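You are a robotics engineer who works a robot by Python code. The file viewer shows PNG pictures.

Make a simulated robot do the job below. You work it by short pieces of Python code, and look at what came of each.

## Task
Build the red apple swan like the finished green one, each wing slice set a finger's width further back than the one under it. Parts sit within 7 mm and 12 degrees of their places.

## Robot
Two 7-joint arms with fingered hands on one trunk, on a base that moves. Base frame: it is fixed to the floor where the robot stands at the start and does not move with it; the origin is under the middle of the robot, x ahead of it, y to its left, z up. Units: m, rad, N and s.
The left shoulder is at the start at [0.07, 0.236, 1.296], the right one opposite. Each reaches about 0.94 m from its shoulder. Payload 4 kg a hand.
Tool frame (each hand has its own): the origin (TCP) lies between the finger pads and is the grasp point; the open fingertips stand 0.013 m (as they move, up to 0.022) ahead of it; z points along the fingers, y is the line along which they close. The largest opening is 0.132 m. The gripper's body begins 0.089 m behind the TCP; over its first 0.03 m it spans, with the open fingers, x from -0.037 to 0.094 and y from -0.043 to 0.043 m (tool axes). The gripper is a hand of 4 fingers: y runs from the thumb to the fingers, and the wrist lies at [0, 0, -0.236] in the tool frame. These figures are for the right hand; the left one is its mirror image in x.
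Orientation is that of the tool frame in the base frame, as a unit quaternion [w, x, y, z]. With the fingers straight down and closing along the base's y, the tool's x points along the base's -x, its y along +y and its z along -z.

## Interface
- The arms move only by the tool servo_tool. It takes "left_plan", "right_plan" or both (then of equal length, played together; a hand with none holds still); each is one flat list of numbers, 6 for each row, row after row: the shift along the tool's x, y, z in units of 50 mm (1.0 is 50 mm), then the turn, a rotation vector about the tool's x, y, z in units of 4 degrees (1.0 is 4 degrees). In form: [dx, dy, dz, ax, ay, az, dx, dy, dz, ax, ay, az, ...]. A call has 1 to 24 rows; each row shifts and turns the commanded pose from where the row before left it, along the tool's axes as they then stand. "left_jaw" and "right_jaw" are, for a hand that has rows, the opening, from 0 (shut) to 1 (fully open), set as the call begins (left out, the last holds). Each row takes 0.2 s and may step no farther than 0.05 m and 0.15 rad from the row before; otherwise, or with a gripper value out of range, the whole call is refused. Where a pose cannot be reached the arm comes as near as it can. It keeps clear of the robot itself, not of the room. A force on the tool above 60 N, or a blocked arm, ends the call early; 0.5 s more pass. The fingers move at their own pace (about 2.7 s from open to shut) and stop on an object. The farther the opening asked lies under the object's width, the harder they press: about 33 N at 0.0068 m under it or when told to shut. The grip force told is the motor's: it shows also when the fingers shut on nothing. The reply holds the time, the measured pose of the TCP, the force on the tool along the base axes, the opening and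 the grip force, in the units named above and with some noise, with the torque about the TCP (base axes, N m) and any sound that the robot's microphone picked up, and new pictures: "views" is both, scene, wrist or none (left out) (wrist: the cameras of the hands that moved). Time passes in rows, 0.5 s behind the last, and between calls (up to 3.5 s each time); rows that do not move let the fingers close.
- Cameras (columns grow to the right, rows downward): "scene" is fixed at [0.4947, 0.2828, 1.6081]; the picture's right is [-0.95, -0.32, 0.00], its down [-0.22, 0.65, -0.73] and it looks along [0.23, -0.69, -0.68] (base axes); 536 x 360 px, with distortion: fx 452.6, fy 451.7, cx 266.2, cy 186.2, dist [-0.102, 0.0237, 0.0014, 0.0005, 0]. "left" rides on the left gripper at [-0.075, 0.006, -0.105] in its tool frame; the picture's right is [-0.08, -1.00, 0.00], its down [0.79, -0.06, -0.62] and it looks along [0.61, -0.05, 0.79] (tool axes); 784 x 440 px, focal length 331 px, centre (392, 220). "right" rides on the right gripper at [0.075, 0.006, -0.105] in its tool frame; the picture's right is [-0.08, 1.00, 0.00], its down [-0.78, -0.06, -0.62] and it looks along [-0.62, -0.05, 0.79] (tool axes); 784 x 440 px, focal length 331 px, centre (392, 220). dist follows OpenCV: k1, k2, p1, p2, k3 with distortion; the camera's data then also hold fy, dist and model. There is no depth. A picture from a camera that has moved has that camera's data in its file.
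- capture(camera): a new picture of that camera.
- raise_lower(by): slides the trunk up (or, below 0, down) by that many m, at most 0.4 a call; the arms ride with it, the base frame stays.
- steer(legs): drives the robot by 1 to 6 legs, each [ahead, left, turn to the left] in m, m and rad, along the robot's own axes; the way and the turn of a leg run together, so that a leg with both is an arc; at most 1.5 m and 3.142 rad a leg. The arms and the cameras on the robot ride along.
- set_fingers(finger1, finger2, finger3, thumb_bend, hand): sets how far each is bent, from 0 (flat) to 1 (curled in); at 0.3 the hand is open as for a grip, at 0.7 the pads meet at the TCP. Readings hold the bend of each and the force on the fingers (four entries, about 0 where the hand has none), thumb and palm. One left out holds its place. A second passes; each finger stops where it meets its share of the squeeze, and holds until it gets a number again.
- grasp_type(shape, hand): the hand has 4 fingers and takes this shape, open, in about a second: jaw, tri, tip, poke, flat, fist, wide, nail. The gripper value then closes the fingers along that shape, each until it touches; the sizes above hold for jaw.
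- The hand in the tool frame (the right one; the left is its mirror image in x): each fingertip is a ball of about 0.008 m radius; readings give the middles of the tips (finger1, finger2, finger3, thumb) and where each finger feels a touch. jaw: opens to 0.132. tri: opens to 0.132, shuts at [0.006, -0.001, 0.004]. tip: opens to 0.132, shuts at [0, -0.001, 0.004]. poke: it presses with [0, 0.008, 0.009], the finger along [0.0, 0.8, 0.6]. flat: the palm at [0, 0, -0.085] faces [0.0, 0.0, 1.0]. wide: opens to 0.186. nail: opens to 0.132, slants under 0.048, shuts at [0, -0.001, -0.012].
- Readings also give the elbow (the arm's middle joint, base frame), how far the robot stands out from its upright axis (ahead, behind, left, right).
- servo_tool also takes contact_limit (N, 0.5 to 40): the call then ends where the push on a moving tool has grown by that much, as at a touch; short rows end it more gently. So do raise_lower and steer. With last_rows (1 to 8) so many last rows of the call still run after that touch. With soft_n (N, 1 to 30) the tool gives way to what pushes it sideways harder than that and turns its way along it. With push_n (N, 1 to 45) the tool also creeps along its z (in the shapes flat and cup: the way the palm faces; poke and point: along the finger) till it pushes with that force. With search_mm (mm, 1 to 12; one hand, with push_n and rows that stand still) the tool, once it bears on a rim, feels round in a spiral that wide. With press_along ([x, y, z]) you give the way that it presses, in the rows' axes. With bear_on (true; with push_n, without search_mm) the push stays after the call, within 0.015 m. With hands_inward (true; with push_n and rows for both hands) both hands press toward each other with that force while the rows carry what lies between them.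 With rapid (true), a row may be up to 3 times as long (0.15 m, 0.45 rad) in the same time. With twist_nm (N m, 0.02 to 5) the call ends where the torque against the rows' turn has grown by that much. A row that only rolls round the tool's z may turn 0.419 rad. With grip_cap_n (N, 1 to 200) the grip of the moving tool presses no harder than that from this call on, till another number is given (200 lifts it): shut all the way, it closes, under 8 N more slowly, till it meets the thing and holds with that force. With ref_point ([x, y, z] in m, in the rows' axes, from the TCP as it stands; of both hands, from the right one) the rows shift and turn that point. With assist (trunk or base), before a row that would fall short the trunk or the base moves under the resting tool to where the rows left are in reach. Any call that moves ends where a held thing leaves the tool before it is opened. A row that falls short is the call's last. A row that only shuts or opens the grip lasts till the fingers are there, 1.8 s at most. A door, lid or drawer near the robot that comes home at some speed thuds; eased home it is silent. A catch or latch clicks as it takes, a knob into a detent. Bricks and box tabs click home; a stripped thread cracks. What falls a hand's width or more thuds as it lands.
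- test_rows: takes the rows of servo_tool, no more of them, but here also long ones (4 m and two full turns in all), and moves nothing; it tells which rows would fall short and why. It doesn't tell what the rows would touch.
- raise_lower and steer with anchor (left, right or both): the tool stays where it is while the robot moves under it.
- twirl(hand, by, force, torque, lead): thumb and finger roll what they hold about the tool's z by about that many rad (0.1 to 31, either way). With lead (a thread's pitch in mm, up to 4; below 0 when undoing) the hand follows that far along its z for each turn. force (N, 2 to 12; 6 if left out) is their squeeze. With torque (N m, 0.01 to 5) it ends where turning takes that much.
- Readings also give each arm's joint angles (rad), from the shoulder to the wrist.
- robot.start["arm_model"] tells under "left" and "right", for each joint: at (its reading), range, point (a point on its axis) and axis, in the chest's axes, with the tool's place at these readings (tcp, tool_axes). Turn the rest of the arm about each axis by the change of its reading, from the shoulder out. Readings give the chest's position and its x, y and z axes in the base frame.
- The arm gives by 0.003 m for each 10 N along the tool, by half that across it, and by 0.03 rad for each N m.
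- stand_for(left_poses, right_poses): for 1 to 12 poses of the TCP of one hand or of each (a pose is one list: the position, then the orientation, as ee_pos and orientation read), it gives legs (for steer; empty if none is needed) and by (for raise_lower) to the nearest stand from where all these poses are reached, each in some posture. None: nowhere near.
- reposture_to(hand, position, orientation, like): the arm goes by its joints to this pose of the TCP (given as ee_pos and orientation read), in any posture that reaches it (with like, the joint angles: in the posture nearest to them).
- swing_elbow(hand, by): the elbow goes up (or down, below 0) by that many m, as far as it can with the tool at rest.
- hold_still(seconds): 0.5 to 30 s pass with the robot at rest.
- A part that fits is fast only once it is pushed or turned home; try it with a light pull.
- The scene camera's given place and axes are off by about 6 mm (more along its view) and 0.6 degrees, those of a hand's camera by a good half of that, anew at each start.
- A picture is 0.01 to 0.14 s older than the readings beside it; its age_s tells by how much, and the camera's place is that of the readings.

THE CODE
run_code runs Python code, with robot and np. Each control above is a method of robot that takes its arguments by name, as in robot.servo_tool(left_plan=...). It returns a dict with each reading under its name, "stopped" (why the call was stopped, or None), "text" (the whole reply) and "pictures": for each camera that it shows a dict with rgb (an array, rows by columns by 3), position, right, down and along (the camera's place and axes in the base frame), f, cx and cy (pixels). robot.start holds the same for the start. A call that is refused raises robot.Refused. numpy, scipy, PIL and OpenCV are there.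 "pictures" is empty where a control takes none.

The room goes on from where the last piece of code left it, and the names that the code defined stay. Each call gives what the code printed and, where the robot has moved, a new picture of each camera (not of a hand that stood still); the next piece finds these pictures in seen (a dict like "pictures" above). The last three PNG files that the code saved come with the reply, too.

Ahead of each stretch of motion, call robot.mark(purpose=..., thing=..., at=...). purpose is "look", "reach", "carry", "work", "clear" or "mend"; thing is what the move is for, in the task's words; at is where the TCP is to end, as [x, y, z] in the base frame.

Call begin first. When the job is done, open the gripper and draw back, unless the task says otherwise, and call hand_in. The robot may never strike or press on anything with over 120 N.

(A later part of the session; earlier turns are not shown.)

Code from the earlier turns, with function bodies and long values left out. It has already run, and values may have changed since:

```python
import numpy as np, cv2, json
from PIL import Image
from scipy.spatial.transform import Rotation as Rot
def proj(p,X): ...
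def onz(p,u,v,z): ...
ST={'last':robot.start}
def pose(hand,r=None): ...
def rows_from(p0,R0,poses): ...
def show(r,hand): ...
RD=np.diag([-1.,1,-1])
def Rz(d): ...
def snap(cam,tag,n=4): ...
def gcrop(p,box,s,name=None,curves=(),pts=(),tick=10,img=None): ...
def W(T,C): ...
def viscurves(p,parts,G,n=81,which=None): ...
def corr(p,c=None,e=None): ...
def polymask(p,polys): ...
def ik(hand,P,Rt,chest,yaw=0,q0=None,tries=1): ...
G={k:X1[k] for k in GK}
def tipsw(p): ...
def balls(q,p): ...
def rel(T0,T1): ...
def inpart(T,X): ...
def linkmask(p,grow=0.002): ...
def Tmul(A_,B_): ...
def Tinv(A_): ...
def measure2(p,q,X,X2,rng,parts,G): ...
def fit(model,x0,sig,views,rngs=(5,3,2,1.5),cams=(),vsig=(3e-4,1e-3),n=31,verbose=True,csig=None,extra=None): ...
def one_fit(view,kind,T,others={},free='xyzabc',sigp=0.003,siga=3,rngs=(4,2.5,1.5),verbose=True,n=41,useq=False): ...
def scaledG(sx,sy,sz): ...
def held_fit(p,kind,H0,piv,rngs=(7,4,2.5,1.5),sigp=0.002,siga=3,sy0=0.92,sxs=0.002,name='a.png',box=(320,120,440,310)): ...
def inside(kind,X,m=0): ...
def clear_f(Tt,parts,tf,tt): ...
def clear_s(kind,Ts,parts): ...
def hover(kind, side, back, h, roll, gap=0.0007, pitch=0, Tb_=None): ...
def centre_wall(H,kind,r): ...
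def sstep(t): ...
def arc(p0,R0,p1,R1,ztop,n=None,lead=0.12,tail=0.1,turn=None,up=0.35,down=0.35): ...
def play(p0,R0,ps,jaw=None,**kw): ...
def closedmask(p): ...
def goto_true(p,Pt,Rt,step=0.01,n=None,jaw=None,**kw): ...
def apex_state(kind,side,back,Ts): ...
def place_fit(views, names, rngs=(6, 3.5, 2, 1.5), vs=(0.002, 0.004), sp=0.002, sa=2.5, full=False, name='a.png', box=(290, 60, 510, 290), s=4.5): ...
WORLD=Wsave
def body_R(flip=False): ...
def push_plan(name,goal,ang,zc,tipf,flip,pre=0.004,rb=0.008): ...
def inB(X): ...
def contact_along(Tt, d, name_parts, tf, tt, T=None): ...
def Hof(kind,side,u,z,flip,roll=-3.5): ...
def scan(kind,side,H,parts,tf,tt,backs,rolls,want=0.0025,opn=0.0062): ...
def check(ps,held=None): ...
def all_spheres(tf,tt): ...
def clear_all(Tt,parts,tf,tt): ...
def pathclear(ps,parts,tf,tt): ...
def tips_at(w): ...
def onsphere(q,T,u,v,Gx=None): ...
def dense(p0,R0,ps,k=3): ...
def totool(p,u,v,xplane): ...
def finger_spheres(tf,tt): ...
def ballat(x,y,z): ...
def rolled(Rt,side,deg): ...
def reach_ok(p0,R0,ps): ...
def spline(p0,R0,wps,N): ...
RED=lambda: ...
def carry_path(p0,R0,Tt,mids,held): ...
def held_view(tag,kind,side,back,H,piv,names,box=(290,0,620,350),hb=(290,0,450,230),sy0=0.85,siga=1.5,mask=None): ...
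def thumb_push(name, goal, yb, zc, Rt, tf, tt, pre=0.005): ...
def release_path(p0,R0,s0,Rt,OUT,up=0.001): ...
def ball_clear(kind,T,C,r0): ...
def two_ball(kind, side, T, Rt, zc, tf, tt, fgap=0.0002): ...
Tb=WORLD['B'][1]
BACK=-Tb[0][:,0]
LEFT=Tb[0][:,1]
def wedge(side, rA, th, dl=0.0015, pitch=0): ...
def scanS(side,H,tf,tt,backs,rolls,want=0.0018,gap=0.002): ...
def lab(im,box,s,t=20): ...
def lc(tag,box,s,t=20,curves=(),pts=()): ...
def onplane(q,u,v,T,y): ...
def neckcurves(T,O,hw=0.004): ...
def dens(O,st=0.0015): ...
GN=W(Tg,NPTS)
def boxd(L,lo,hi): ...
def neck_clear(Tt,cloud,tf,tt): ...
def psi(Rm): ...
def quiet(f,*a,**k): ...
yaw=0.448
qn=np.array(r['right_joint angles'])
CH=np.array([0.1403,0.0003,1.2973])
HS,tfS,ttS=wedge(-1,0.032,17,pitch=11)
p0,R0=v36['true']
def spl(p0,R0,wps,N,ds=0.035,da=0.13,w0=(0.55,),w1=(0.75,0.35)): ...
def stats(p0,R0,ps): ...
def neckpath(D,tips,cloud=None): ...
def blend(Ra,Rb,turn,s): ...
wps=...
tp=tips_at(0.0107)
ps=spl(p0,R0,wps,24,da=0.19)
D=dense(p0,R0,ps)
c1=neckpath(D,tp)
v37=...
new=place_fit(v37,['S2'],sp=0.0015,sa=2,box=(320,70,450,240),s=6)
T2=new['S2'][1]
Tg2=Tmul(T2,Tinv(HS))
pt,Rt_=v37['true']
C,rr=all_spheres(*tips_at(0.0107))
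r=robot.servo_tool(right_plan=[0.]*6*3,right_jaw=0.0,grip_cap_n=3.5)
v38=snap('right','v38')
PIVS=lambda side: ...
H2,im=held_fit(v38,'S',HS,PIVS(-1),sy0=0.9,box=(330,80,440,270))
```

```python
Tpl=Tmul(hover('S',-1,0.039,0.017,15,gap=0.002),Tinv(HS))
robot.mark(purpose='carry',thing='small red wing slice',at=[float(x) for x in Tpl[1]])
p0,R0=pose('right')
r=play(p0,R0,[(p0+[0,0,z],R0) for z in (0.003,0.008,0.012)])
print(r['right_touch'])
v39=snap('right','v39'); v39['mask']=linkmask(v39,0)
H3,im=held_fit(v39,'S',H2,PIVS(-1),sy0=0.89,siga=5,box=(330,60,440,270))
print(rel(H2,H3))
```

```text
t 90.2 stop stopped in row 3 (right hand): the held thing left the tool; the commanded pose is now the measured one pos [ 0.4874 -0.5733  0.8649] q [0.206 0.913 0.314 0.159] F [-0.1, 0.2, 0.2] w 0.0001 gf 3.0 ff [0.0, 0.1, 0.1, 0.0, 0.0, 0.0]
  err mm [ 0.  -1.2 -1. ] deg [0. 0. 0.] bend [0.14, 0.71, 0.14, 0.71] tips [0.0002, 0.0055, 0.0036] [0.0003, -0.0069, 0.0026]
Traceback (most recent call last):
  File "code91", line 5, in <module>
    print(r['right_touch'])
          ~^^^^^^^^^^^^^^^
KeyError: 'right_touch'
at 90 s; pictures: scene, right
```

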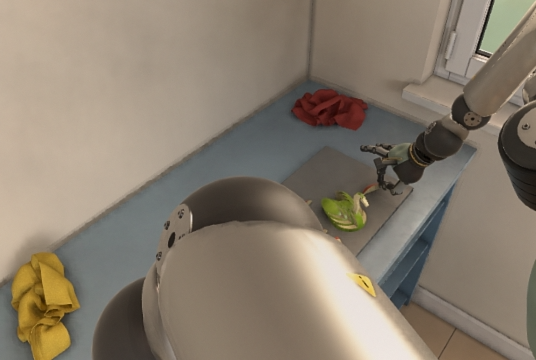

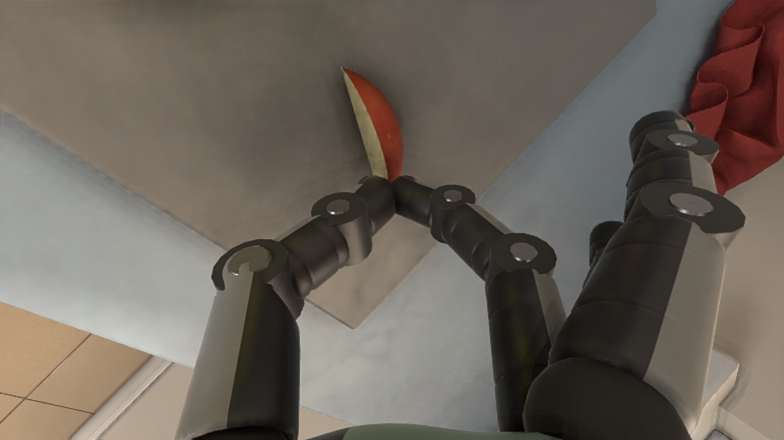

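```python
v39=snap('right','v39'); v39['mask']=linkmask(v39,0)
new=place_fit(v39,['S2'],sp=0.002,sa=3,box=(310,50,450,240),s=5,name=None); WORLD.update(new)
q=v39['q']; gcrop(q,(310,50,450,240),5,'a.png',viscurves(q,[WORLD['S2']],G))
gcrop(v37,(320,160,470,240),9,'b.png')
T2=WORLD['S2'][1]; print(W(T2,[0,G['y0']+2*G['t'],0.019]),np.degrees(np.arctan2(T2[0][1,1],T2[0][0,1])))
# reach of the outward-leaning release poses
for side,ps_ in ((-1,69),(1,-111)):
    for roll in (20,30,40):
        Rt=rolled(Rz(ps_)@RD,side,roll); P=W(Tb,np.array([-0.038,side*0.031,0.040]))+Rt[:,2]*0.012
        m=ik('right',P,Rt,CH,yaw,qn,5); print(side,roll,'zaxis',(Tb[0].T@Rt[:,2]).round(2),'err %.4f margin %.2f'%m[1:],m[0].round(2))
lA=snap('left','lB'); gcrop(lA,(0,100,784,440),1.8,'c.png')
```

```text
S2x=-0.0009(0.0014), S2y=0.0028(0.0014), S2c=0.8272(0.3437)
[('v39', 'S2', 72, 0.09)]
v39 true-ee [-3.2352  0.8226 -0.6522]
S2 moved (array([-0.5105,  2.7945,  0.    ]), array([0.    , 0.    , 0.8272]))
[ 0.499  -0.5662  0.8331] -44.44113847141338
-1 20 zaxis [ 0.    0.34 -0.94] err 0.0000 margin 0.24 [ 1.66  0.86 -2.2   1.44 -1.23  0.41 -0.65]
-1 30 zaxis [-0.    0.5  -0.87] err 0.0000 margin 0.20 [ 1.65  0.69 -2.37  1.21 -1.25  0.72 -0.77]
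-1 40 zaxis [ 0.    0.64 -0.77] err 0.0004 margin 0.00 [ 1.53  0.45 -2.57  0.84 -1.42  1.09 -1.08]
1 20 zaxis [-0.   -0.34 -0.94] err 0.0000 margin 0.24 [-0.28  0.24  0.01  2.27  0.68 -1.7  -0.19]
1 30 zaxis [ 0.   -0.5  -0.87] err 0.0000 margin 0.19 [-0.37  0.14 -0.    2.32  0.79 -1.44 -0.35]
1 40 zaxis [-0.   -0.64 -0.77] err 0.0000 margin 0.16 [-0.04  1.34 -0.81  2.35 -0.01 -1.2   1.71]
at 90 s; pictures: a.png, b.png, c.png
```

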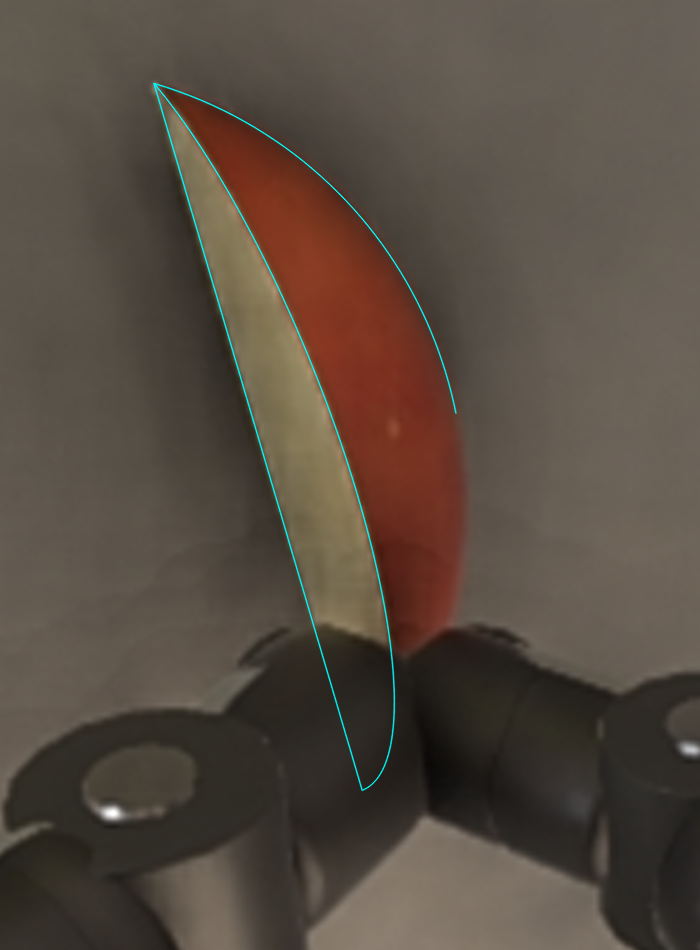

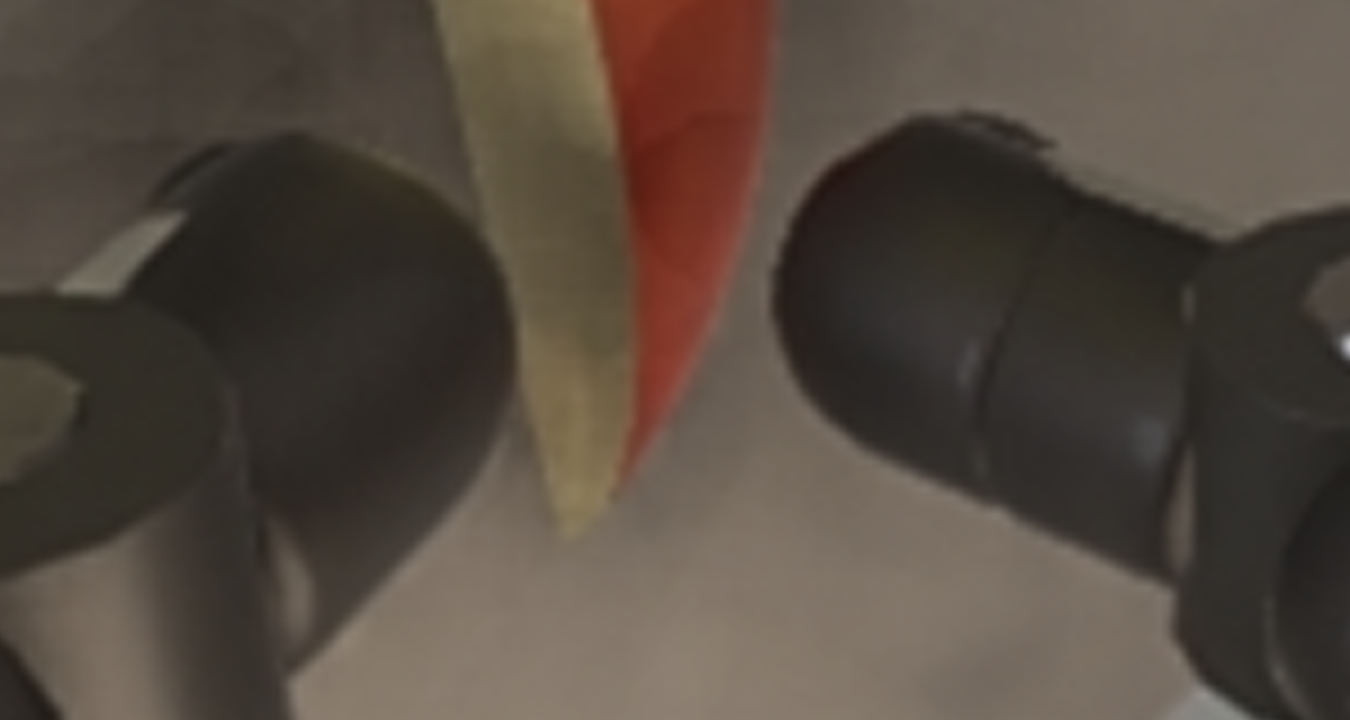

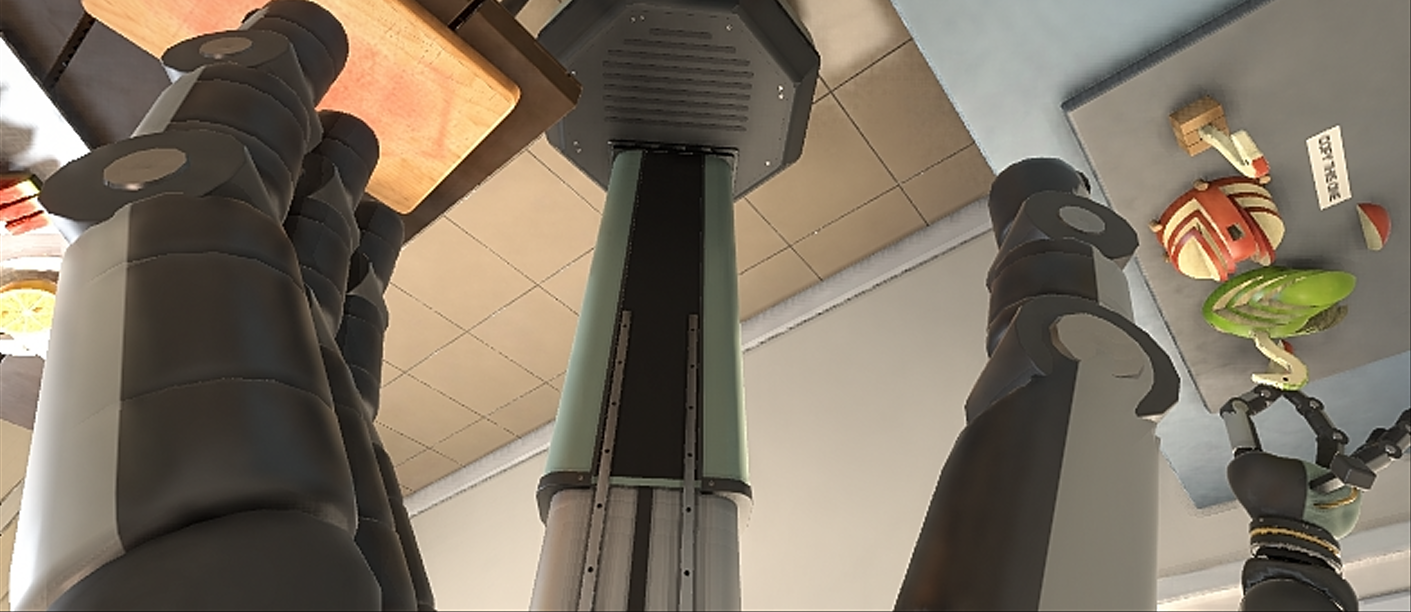

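```python
p0,R0=v39['true']; T2=WORLD['S2'][1]
Rn=T2[0]@Rz(180)@RD; print('psi',psi(Rn),'tool y in slice',T2[0].T@Rn[:,1])
# far wing (side -1): tail is +x in the slice frame
Pn=W(T2,np.array([0.004,0.0272,0.019]))+[0,0,0.021]; print(Pn)
Pa=p0+np.array([-0.004,-0.010,0.034]); Ra=Rz(-112)@RD
turn=-112-psi(R0); bl=blend(R0,Ra,turn,0)
ps1=spl(p0,R0,[(p0+[-0.001,-0.002,0.014],bl(0.2,0.25)),(Pa,Ra)],6); stats(p0,R0,ps1)
D=dense(p0,R0,ps1); neckpath(D,tips_at(0)); pathclear(D,WORLD,*tips_at(0))
print('open',neck_clear((Ra,Pa),GN,*tips_at(0.132)),clear_all((Ra,Pa),WORLD,*tips_at(0.132)))
bl2=blend(Ra,Rn,psi(Rn)+112,0)
ps2=spl(Pa,Ra,[(Pa+[-0.004,-0.004,0.0],bl2(0.35,0.35)),(Pa+[-0.001,-0.002,-0.002],bl2(0.7,0.7)),(Pn+[0,-0.001,0.016],bl2(0.97,0.97)),(Pn,Rn,1.2)],24,da=0.14); stats(Pa,Ra,ps2)
D=dense(Pa,Ra,ps2); neckpath(D,tips_at(0.1)); pathclear(D,WORLD,*tips_at(0.026)); print(robot.test_rows(right_plan=rows_from(p0,R0,ps1[1::2]+ps2[1::2]))['text'])
```

```text
psi 45.55886152858661 tool y in slice [-0. -1.  0.]
[ 0.5016 -0.5744  0.8541]
rows 6 max 0.0102 0.16
neck min [105.6  29. ] [0 0] 18
[(5.7, 'S2:16'), (7.5, 'S2:16'), (9.5, 'S2:16')]
open (np.float64(126.5), np.float64(74.1)) (1, None)
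rows 24 max 0.0092 0.125
neck min [27.1 70. ] [43 12] 72
[(11.5, 'S2:0'), (9.8, 'S2:0'), (8.3, 'S2:0'), (6.7, 'S2:0'), (5.7, 'S2:0'), (5.2, 'S2:0'), (5.3, 'S2:0'), (5.4, 'S2:0'), (5.5, 'S2:0')]
every row is in reach
right fingertips at the last pose, as now bent (base frame): [[0.425, -0.528, 0.857], [0.502, -0.571, 0.85], [0.458, -0.495, 0.857], [0.511, -0.58, 0.851]]
at 90 s; pictures: scene
```

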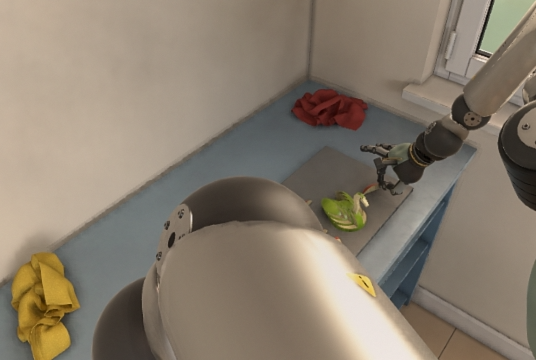

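```python
ps1=spl(p0,R0,[(p0+[-0.001,-0.002,0.014],bl(0.2,0.25)),(Pa,Ra)],7); stats(p0,R0,ps1)
ps2=spl(Pa,Ra,[(Pa+[-0.004,-0.004,0.0],bl2(0.35,0.35)),(Pa+[-0.001,-0.002,-0.002],bl2(0.7,0.7)),(Pn+[0,-0.001,0.016],bl2(0.97,0.97)),(Pn,Rn,1.2)],22,da=0.14); stats(Pa,Ra,ps2)
robot.mark(purpose='mend',thing='small red wing slice',at=[float(x) for x in Pn])
r=play(p0,R0,ps1)
r=robot.grasp_type(shape='nail',hand='right'); ST['last']=r; show(r,'right'); print(r['right_fingertips'])
if r['stopped'] is None:
    r=play(Pa,Ra,ps2,jaw=0.026/0.132,grip_cap_n=5); print(r['right_fingertips'])
v40=snap('right','v40'); v40['mask']=linkmask(v40,0.001)
q=corr(v40); gcrop(q,(260,50,540,330),4.5,'a.png',viscurves(q,[WORLD['S2']],G)+balls(q,v40))
sB=snap('scene','sB'); gcrop(sB,(330,130,450,240),9,'b.png')
```

```text
rows 7 max 0.0092 0.132
rows 22 max 0.0097 0.137
t 91.9 stop None pos [ 0.4844 -0.5824  0.899 ] q [0.002 0.829 0.56  0.001] F [0.3, 0.1, 0.9] w 0.0001 gf 3.4 ff [0.0, 0.0, 0.0, 0.1, 0.0, 0.2]
  err mm [4.2352 0.0774 0.7522] deg [-0.1259 -0.2231  0.079 ] bend [0.16, 0.71, 0.16, 0.71] tips [0.0002, 0.0055, 0.0036] [0.0003, -0.0069, 0.0026]
t 92.8 stop None pos [ 0.4841 -0.5823  0.8988] q [0.002 0.829 0.56  0.001] F [0.0, -0.4, 0.0] w 0.1321 gf 0.1 ff [0.1, 0.0, 0.1, 0.1, 0.0, 0.0]
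[[0.0226, 0.1019, -0.012], [0.0, 0.0687, 0.0069], [-0.0239, 0.1026, -0.0123], [-0.0002, -0.0686, 0.0066]]
t 97.6 stop None pos [ 0.5068 -0.5741  0.8537] q [ 0.    -0.387  0.922  0.   ] F [-0.1, -0.3, -0.7] w 0.0265 gf 0.0 ff [0.1, 0.1, 0.0, 0.1, 0.0, 0.0]
  err mm [ 5.1766  0.3339 -0.3852] deg [ 0.      0.     -0.0194] bend [0.02, 0.67, 0.02, 0.51] tips [0.0002, 0.0208, -0.0117] [-0.0002, -0.0229, -0.0132]
[[0.0232, 0.1013, -0.01], [0.0002, 0.0208, -0.0117], [-0.0231, 0.1005, -0.0096], [-0.0002, -0.0229, -0.0132]]
at 98 s; pictures: scene, right, a.png, b.png
```

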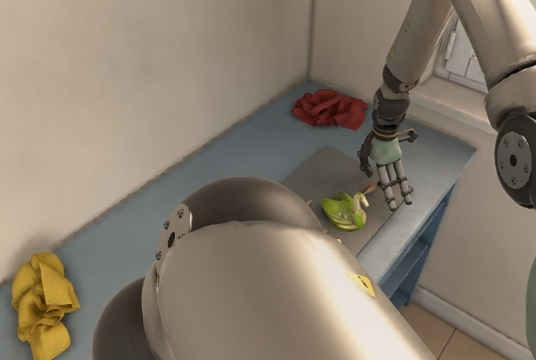

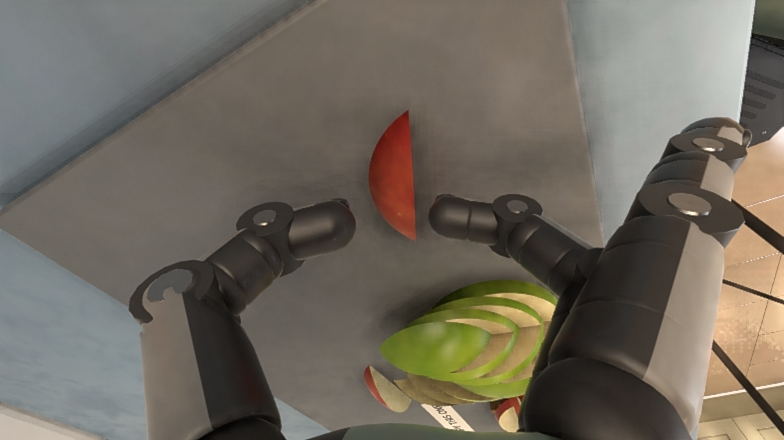

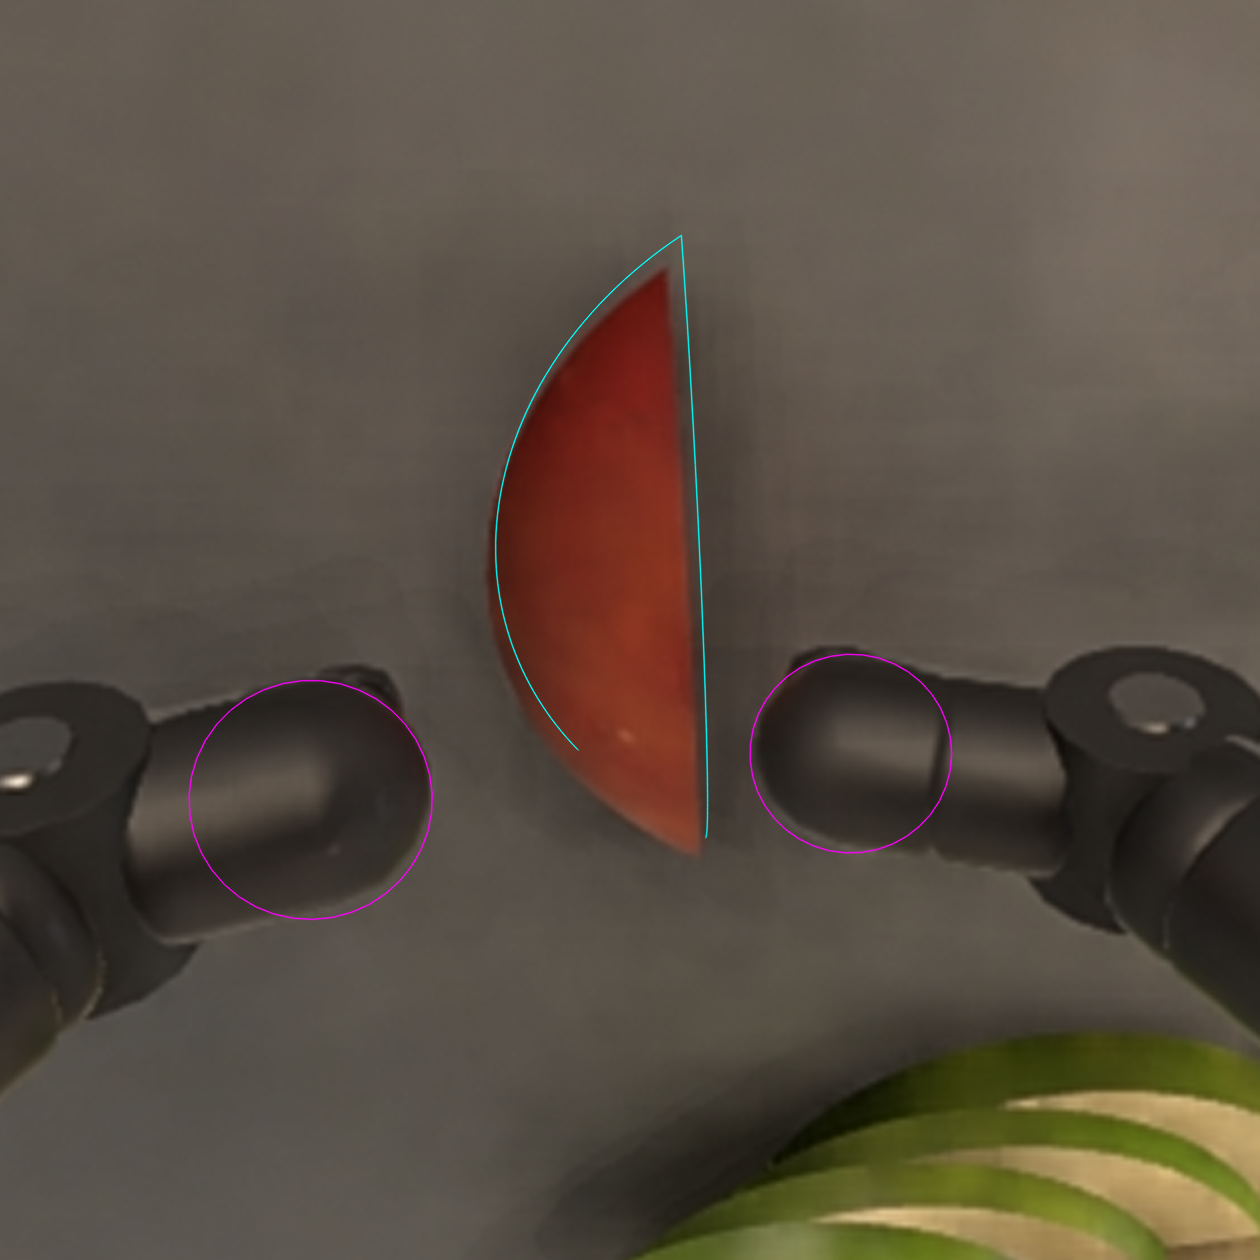

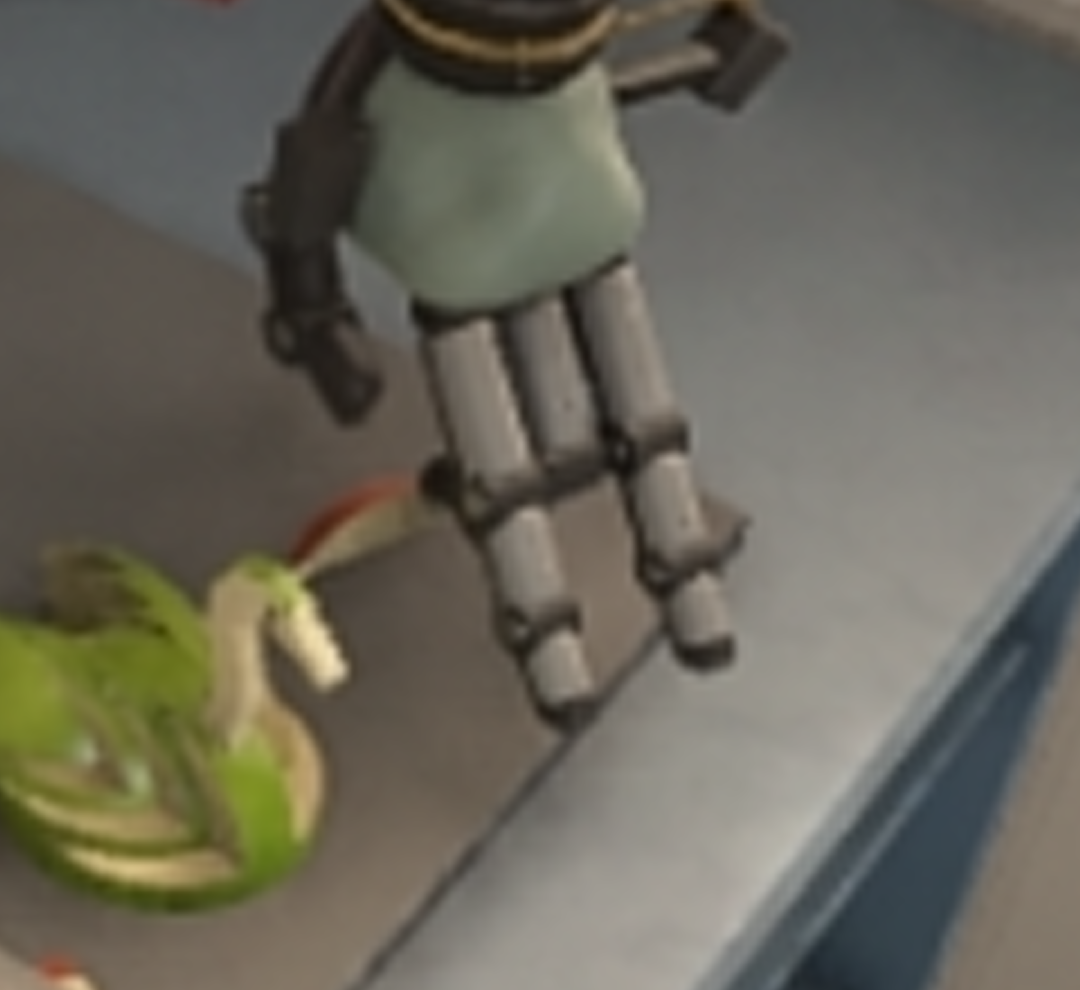

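```python
v40['mask']=polymask(v40,[[(120,440),(130,280),(240,195),(362,190),(362,260),(280,330),(280,440)],[(425,185),(540,185),(640,200),(690,110),(760,110),(740,440),(520,440),(520,280),(425,245)]])
new=place_fit(v40,['S2'],rngs=(9,6,3.5,2,1.5),sp=0.0015,sa=2,vs=(0.003,0.004),name=None); WORLD.update(new)
q=v40['q']; gcrop(q,(300,80,560,420),3.6,'a.png',viscurves(q,[WORLD[k] for k in WORLD if k[0] in 'gG' or k=='S2'],G))
T2=WORLD['S2'][1]; pt,Rt_=v40['true']; print('TCP in slice',inpart(T2,pt),'rot',rel((T2[0]@Rz(180)@RD,pt),(Rt_,pt))[1])
e=[onz(q,567,2,0.833),onz(q,601,232,0.833)]; print(e,[inpart((Rt_,pt),x) for x in e])
gcrop(v40,(310,180,480,260),8,'b.png')
```

```text
S2x=-0.0009(0.0002), S2y=0.0025(0.0002), S2c=0.4534(0.1796)
[('v40', 'G', 21, 0.34), ('v40', 'gL1', 35, 0.17), ('v40', 'gM1', 77, 0.16), ('v40', 'gS1', 49, 0.12), ('v40', 'gM-1', 10, 0.15), ('v40', 'gS-1', 20, 0.29), ('v40', 'S1', 71, 0.33), ('v40', 'S2', 63, 0.07), ('v40', 'Mf', 32, 0.19)]
v40 true-ee [-2.1805 -2.6026 -0.1534]
S2 moved (array([-0.6697,  2.5165,  0.    ]), array([0.    , 0.    , 0.4534]))
TCP in slice [[ 4.4165 28.377  39.4615]] rot [-0.1404 -0.0563  0.4637]
[array([ 0.4189, -0.5768,  0.833 ]), array([ 0.4596, -0.4757,  0.833 ])] [array([[60.1274, 61.0429, 20.638 ]]), array([[-40.565 , 102.8322,  20.8384]])]
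at 98 s; pictures: a.png, b.png
```

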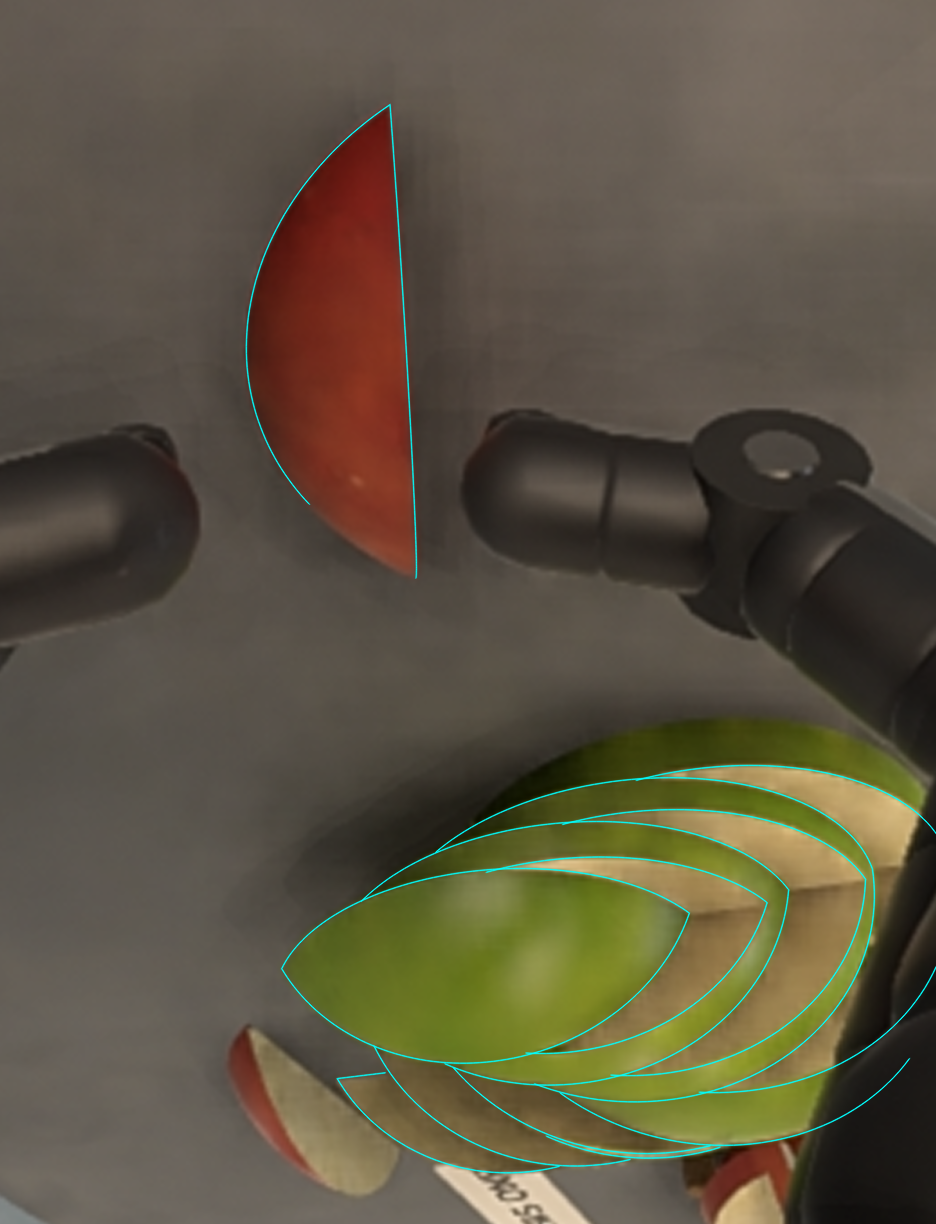

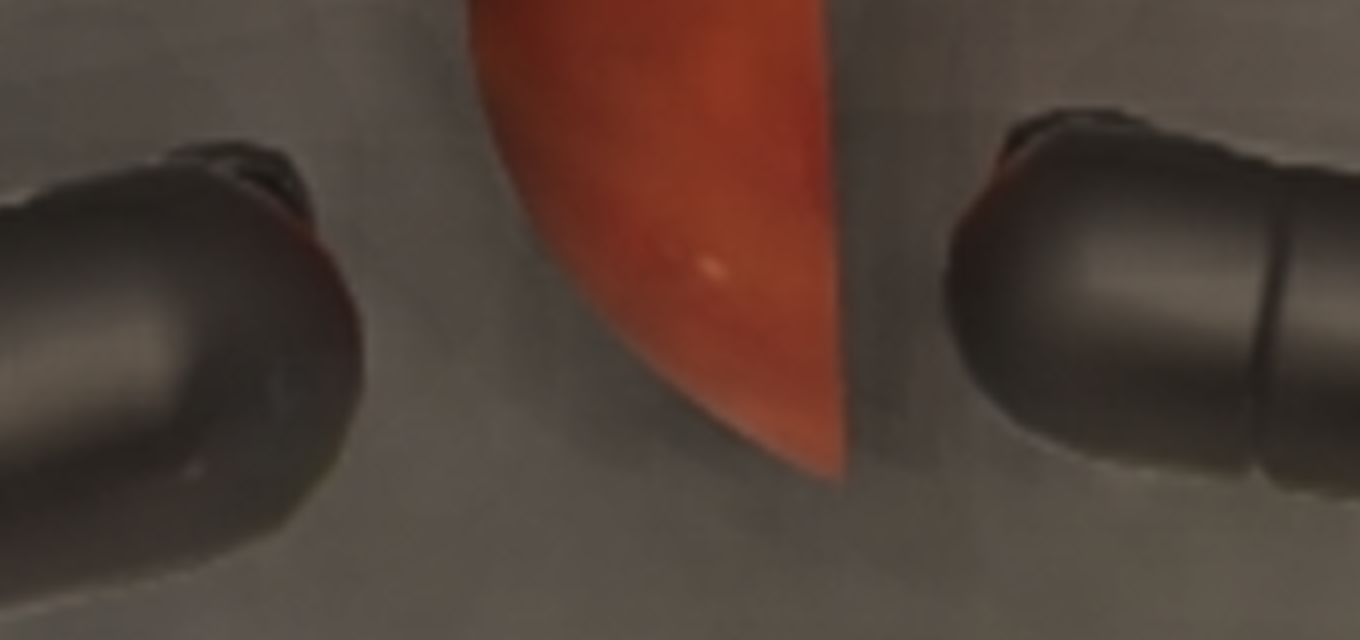

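```python
Rn=T2[0]@Rz(180)@RD@Rot.from_euler('x',-2,degrees=True).as_matrix(); print('spare side up',(Rn@[0,0.1,0])[2])
mid_tool=np.array([0,-0.001,-0.003])
Pn=W(T2,np.array([0.004,0.0282,0.019]))+[0,0,0.003]-Rn@mid_tool
robot.mark(purpose='reach',thing='small red wing slice',at=[float(x) for x in Pn-[0,0,0.003]])
r=goto_true(v40,Pn,Rn,n=4)
r=robot.servo_tool(right_plan=[0.]*6*2,push_n=3); ST['last']=r; show(r,'right'); print(r['right_fingertips'],r.get('right_touch'))
if max(r['right_finger forces'])>0.8:
    r=robot.servo_tool(right_plan=[0.]*6*4,right_jaw=0.0,grip_cap_n=5,push_n=3); ST['last']=r; show(r,'right'); print(r['right_fingertips'],r.get('right_touch'),r['right_bend'])
v41=snap('right','v41'); q=corr(v41)
gcrop(q,(290,120,500,320),5.5,'a.png')
```

```text
spare side up 0.003489949670250097
t 98.7 stop None pos [ 0.5046 -0.5729  0.833 ] q [-0.005 -0.392  0.92   0.016] F [0.7, -0.3, 0.6] w 0.0265 gf 0.0 ff [0.1, 0.0, 0.0, 0.1, 0.0, 0.1]
  rows 4 step err mm [-1.5675  0.0106 -0.2753] tips [0.0002, 0.0208, -0.0117] [-0.0002, -0.0229, -0.0132]
t 99.5 stop None pos [ 0.5055 -0.5738  0.8311] q [-0.004 -0.392  0.92   0.015] F [-0.4, -0.2, 1.0] w 0.0269 gf 0.1 ff [0.1, 0.1, 0.0, 0.0, 0.5, 0.0]
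[[0.0232, 0.1013, -0.01], [0.0002, 0.0208, -0.0117], [-0.0231, 0.1005, -0.0096], [-0.0002, -0.0229, -0.0132]] [None, None, None, [0.0001, -0.0231, -0.0035]]
at 100 s; pictures: scene, right, a.png
```

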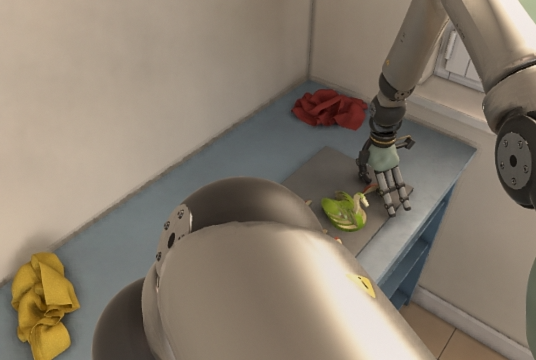

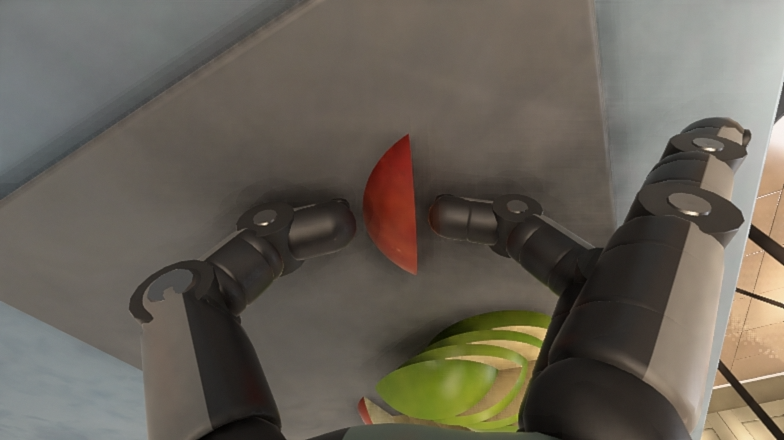

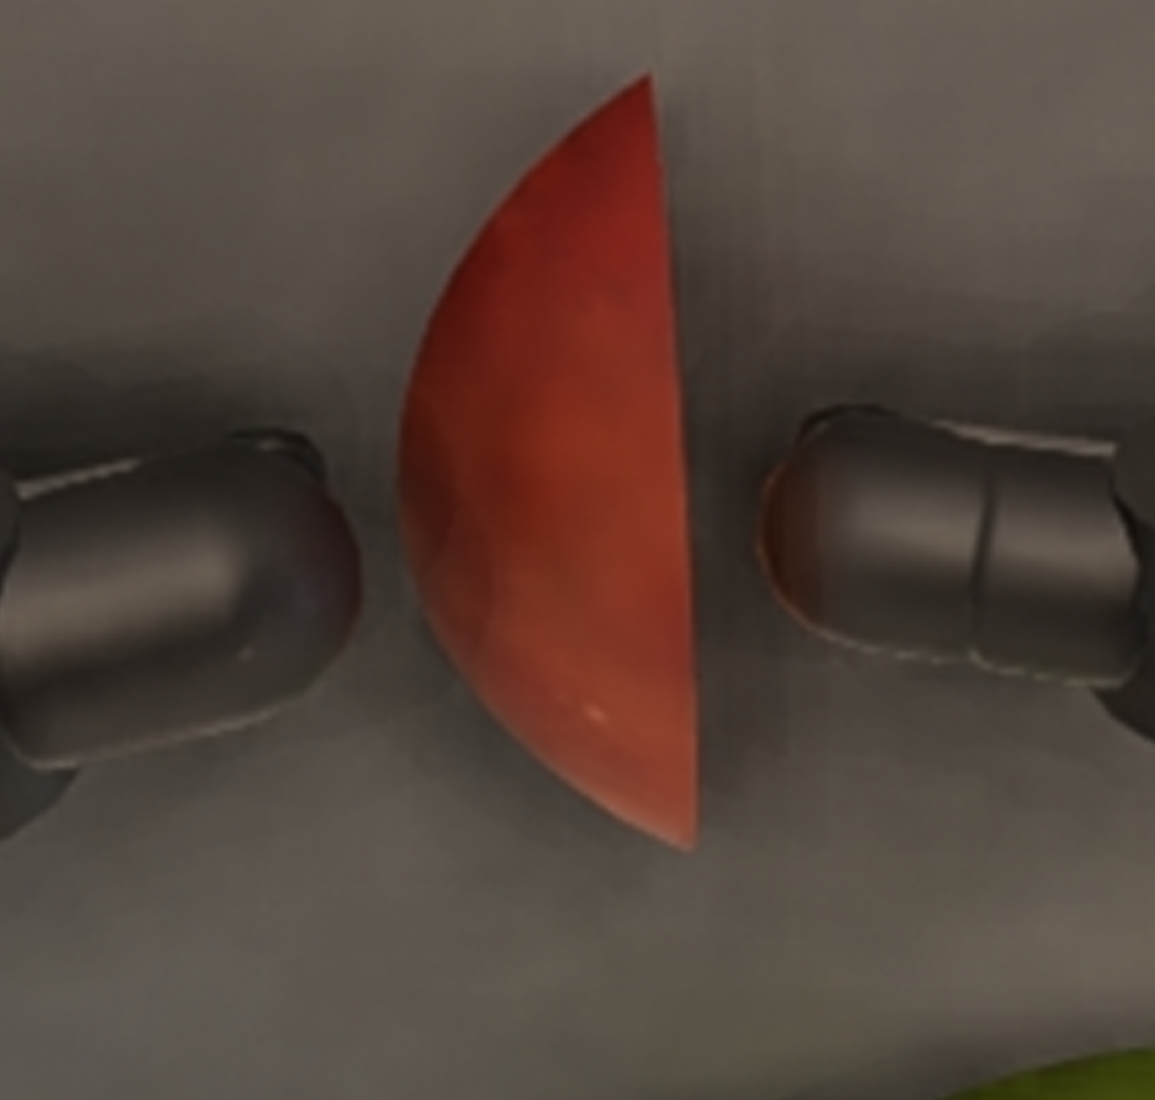

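```python
r=robot.servo_tool(right_plan=[0,0,0.016,0,0,0]+[0.]*6*3,right_jaw=0.0,grip_cap_n=5,push_n=3); ST['last']=r; show(r,'right'); print(r['right_fingertips'],r.get('right_touch'),r['right_bend'])
v42=snap('right','v42'); q=corr(v42)
def nailmask(v):
    q=corr(v); t=tipsw(v); a=proj(q,t[3])[0]; b=proj(q,t[1])[0]
    return polymask(v,[[(120,440),(130,280),(240,195),(a[0]+16,a[1]-33),(a[0]+30,a[1]-8),(a[0]+28,a[1]+18),(a[0]+5,a[1]+34),(300,330),(290,440)],[(b[0]-25,b[1]-5),(b[0]-14,b[1]-27),(540,185),(640,200),(670,100),(760,100),(740,440),(490,440),(490,280),(b[0]-8,b[1]+26),(b[0]-23,b[1]+14)]])
v42['mask']=nailmask(v42)
HN0=Tmul(Tinv((Rn,Pn-[0,0,0.003])),T2); PIVN=np.array([0.003,0.029,0.024])
H2,im=held_fit(v42,'S',HN0,PIVN,sy0=0.9,siga=8,box=(310,120,480,300))
print('roll etc',rel(HN0,H2))
```

```text
t 101.6 stop None pos [ 0.5053 -0.5728  0.8317] q [-0.005 -0.393  0.919  0.018] F [-0.8, 0.0, 3.7] w 0.0109 gf 5.6 ff [0.0, 3.2, 2.4, 0.1, 3.6, 0.0]
[[0.023, 0.0898, -0.0031], [-0.0004, 0.012, -0.0106], [-0.023, 0.0934, -0.005], [-0.0003, -0.0168, -0.0134]] [None, [-0.0003, 0.0067, -0.0106], [-0.023, 0.0946, 0.0011], [-0.0039, -0.01, -0.0044]] [0.14, 0.73, 0.1, 0.55]
x=-0.0003(0.0008), y=0.0011(0.0001), z=0.0005(0.0013), a=-7.9569(0.3150), b=1.0842(1.3566), c=4.3439(0.1261), sx=1.0000(0.0020), sy=0.8893(0.0149)
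[('v42', 'it', 72, 0.09)]
tips [[2.7, 14.2, 24.5], [4.9, 42.4, 30.3]] rot in tool [-7.9569 -0.9319 -4.3791]
roll etc (array([ 1.6594, -2.1227,  4.7891]), array([-7.9569,  1.0842,  4.3439]))
at 102 s; pictures: scene, right, a.png
```

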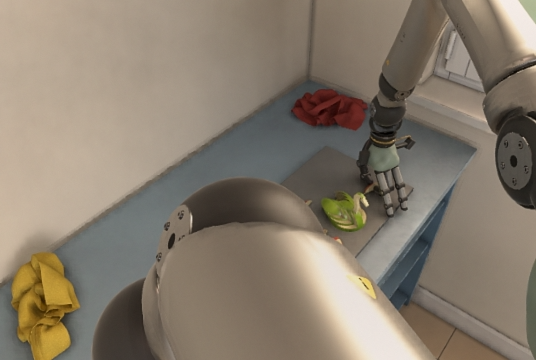

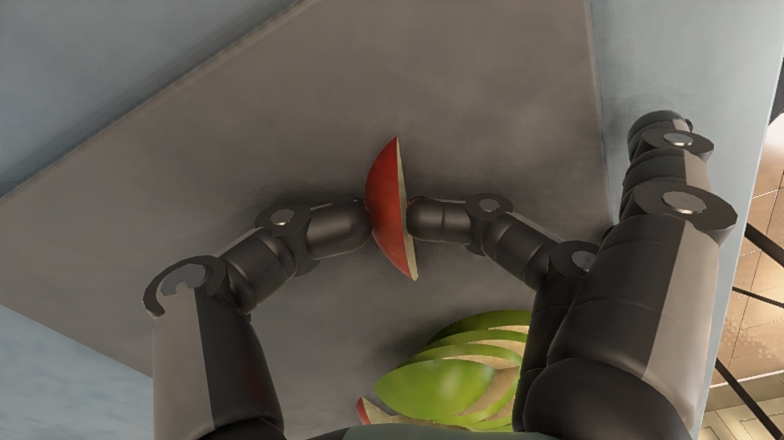

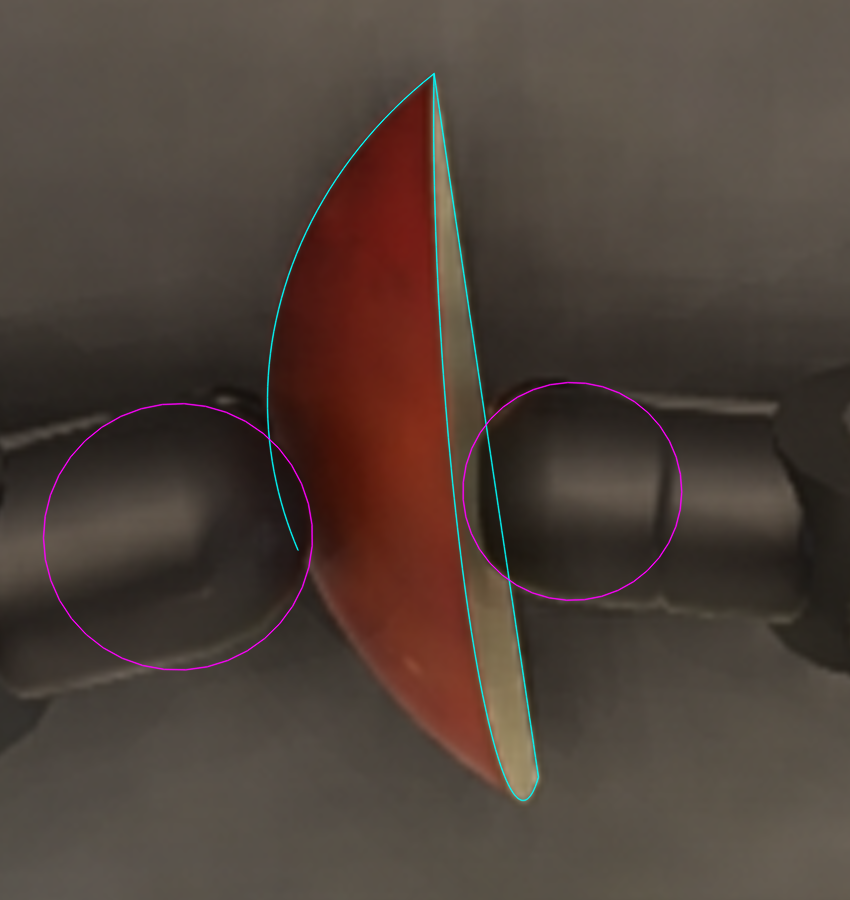

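```python
robot.mark(purpose='carry',thing='small red wing slice',at=[float(x) for x in W(Tb,np.array([-0.040,-0.026,0.034]))])
p0,R0=pose('right')
r=play(p0,R0,[(p0+[0,0,z],R0) for z in (0.003,0.009,0.015)])
print(r['right_fingertips'],r.get('right_touch'))
v43=snap('right','v43'); v43['mask']=nailmask(v43)
H3,im=held_fit(v43,'S',H2,PIVN,sy0=0.89,siga=8,box=(310,120,480,300))
print(rel(H2,H3))
```

```text
t 102.7 stop None pos [ 0.5049 -0.5725  0.8436] q [-0.007 -0.392  0.92   0.016] F [-0.4, -0.4, 0.0] w 0.0079 gf 5.3 ff [0.0, 3.3, 0.0, 0.0, 2.9, 0.0]
  err mm [-0.4  0.3 -3.1] deg [-0.3034  0.1221 -0.1451] bend [0.23, 0.73, 0.22, 0.9] tips [0.0003, 0.0099, -0.0111] [0.001, -0.0148, -0.0129]
[[0.0227, 0.0821, 0.0007], [0.0003, 0.0099, -0.0111], [-0.0236, 0.0829, 0.001], [0.001, -0.0148, -0.0129]] [None, [-0.0005, 0.005, -0.008], None, [-0.0012, -0.0076, -0.007]]
x=0.0002(0.0005), y=0.0006(0.0003), z=-0.0028(0.0008), a=-17.6543(0.3483), b=1.6194(0.7946), c=0.5301(0.2266), sx=0.9998(0.0020), sy=0.8528(0.0160)
[('v43', 'it', 72, 0.09)]
tips [[3.2, 15.0, 23.8], [5.7, 36.8, 35.4]] rot in tool [-17.7177  -0.3376  -0.7398]
(array([-0.0316, -5.3752,  7.2391]), array([-17.6543,   1.6194,   0.5301]))
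at 103 s; pictures: scene, right, a.png
```

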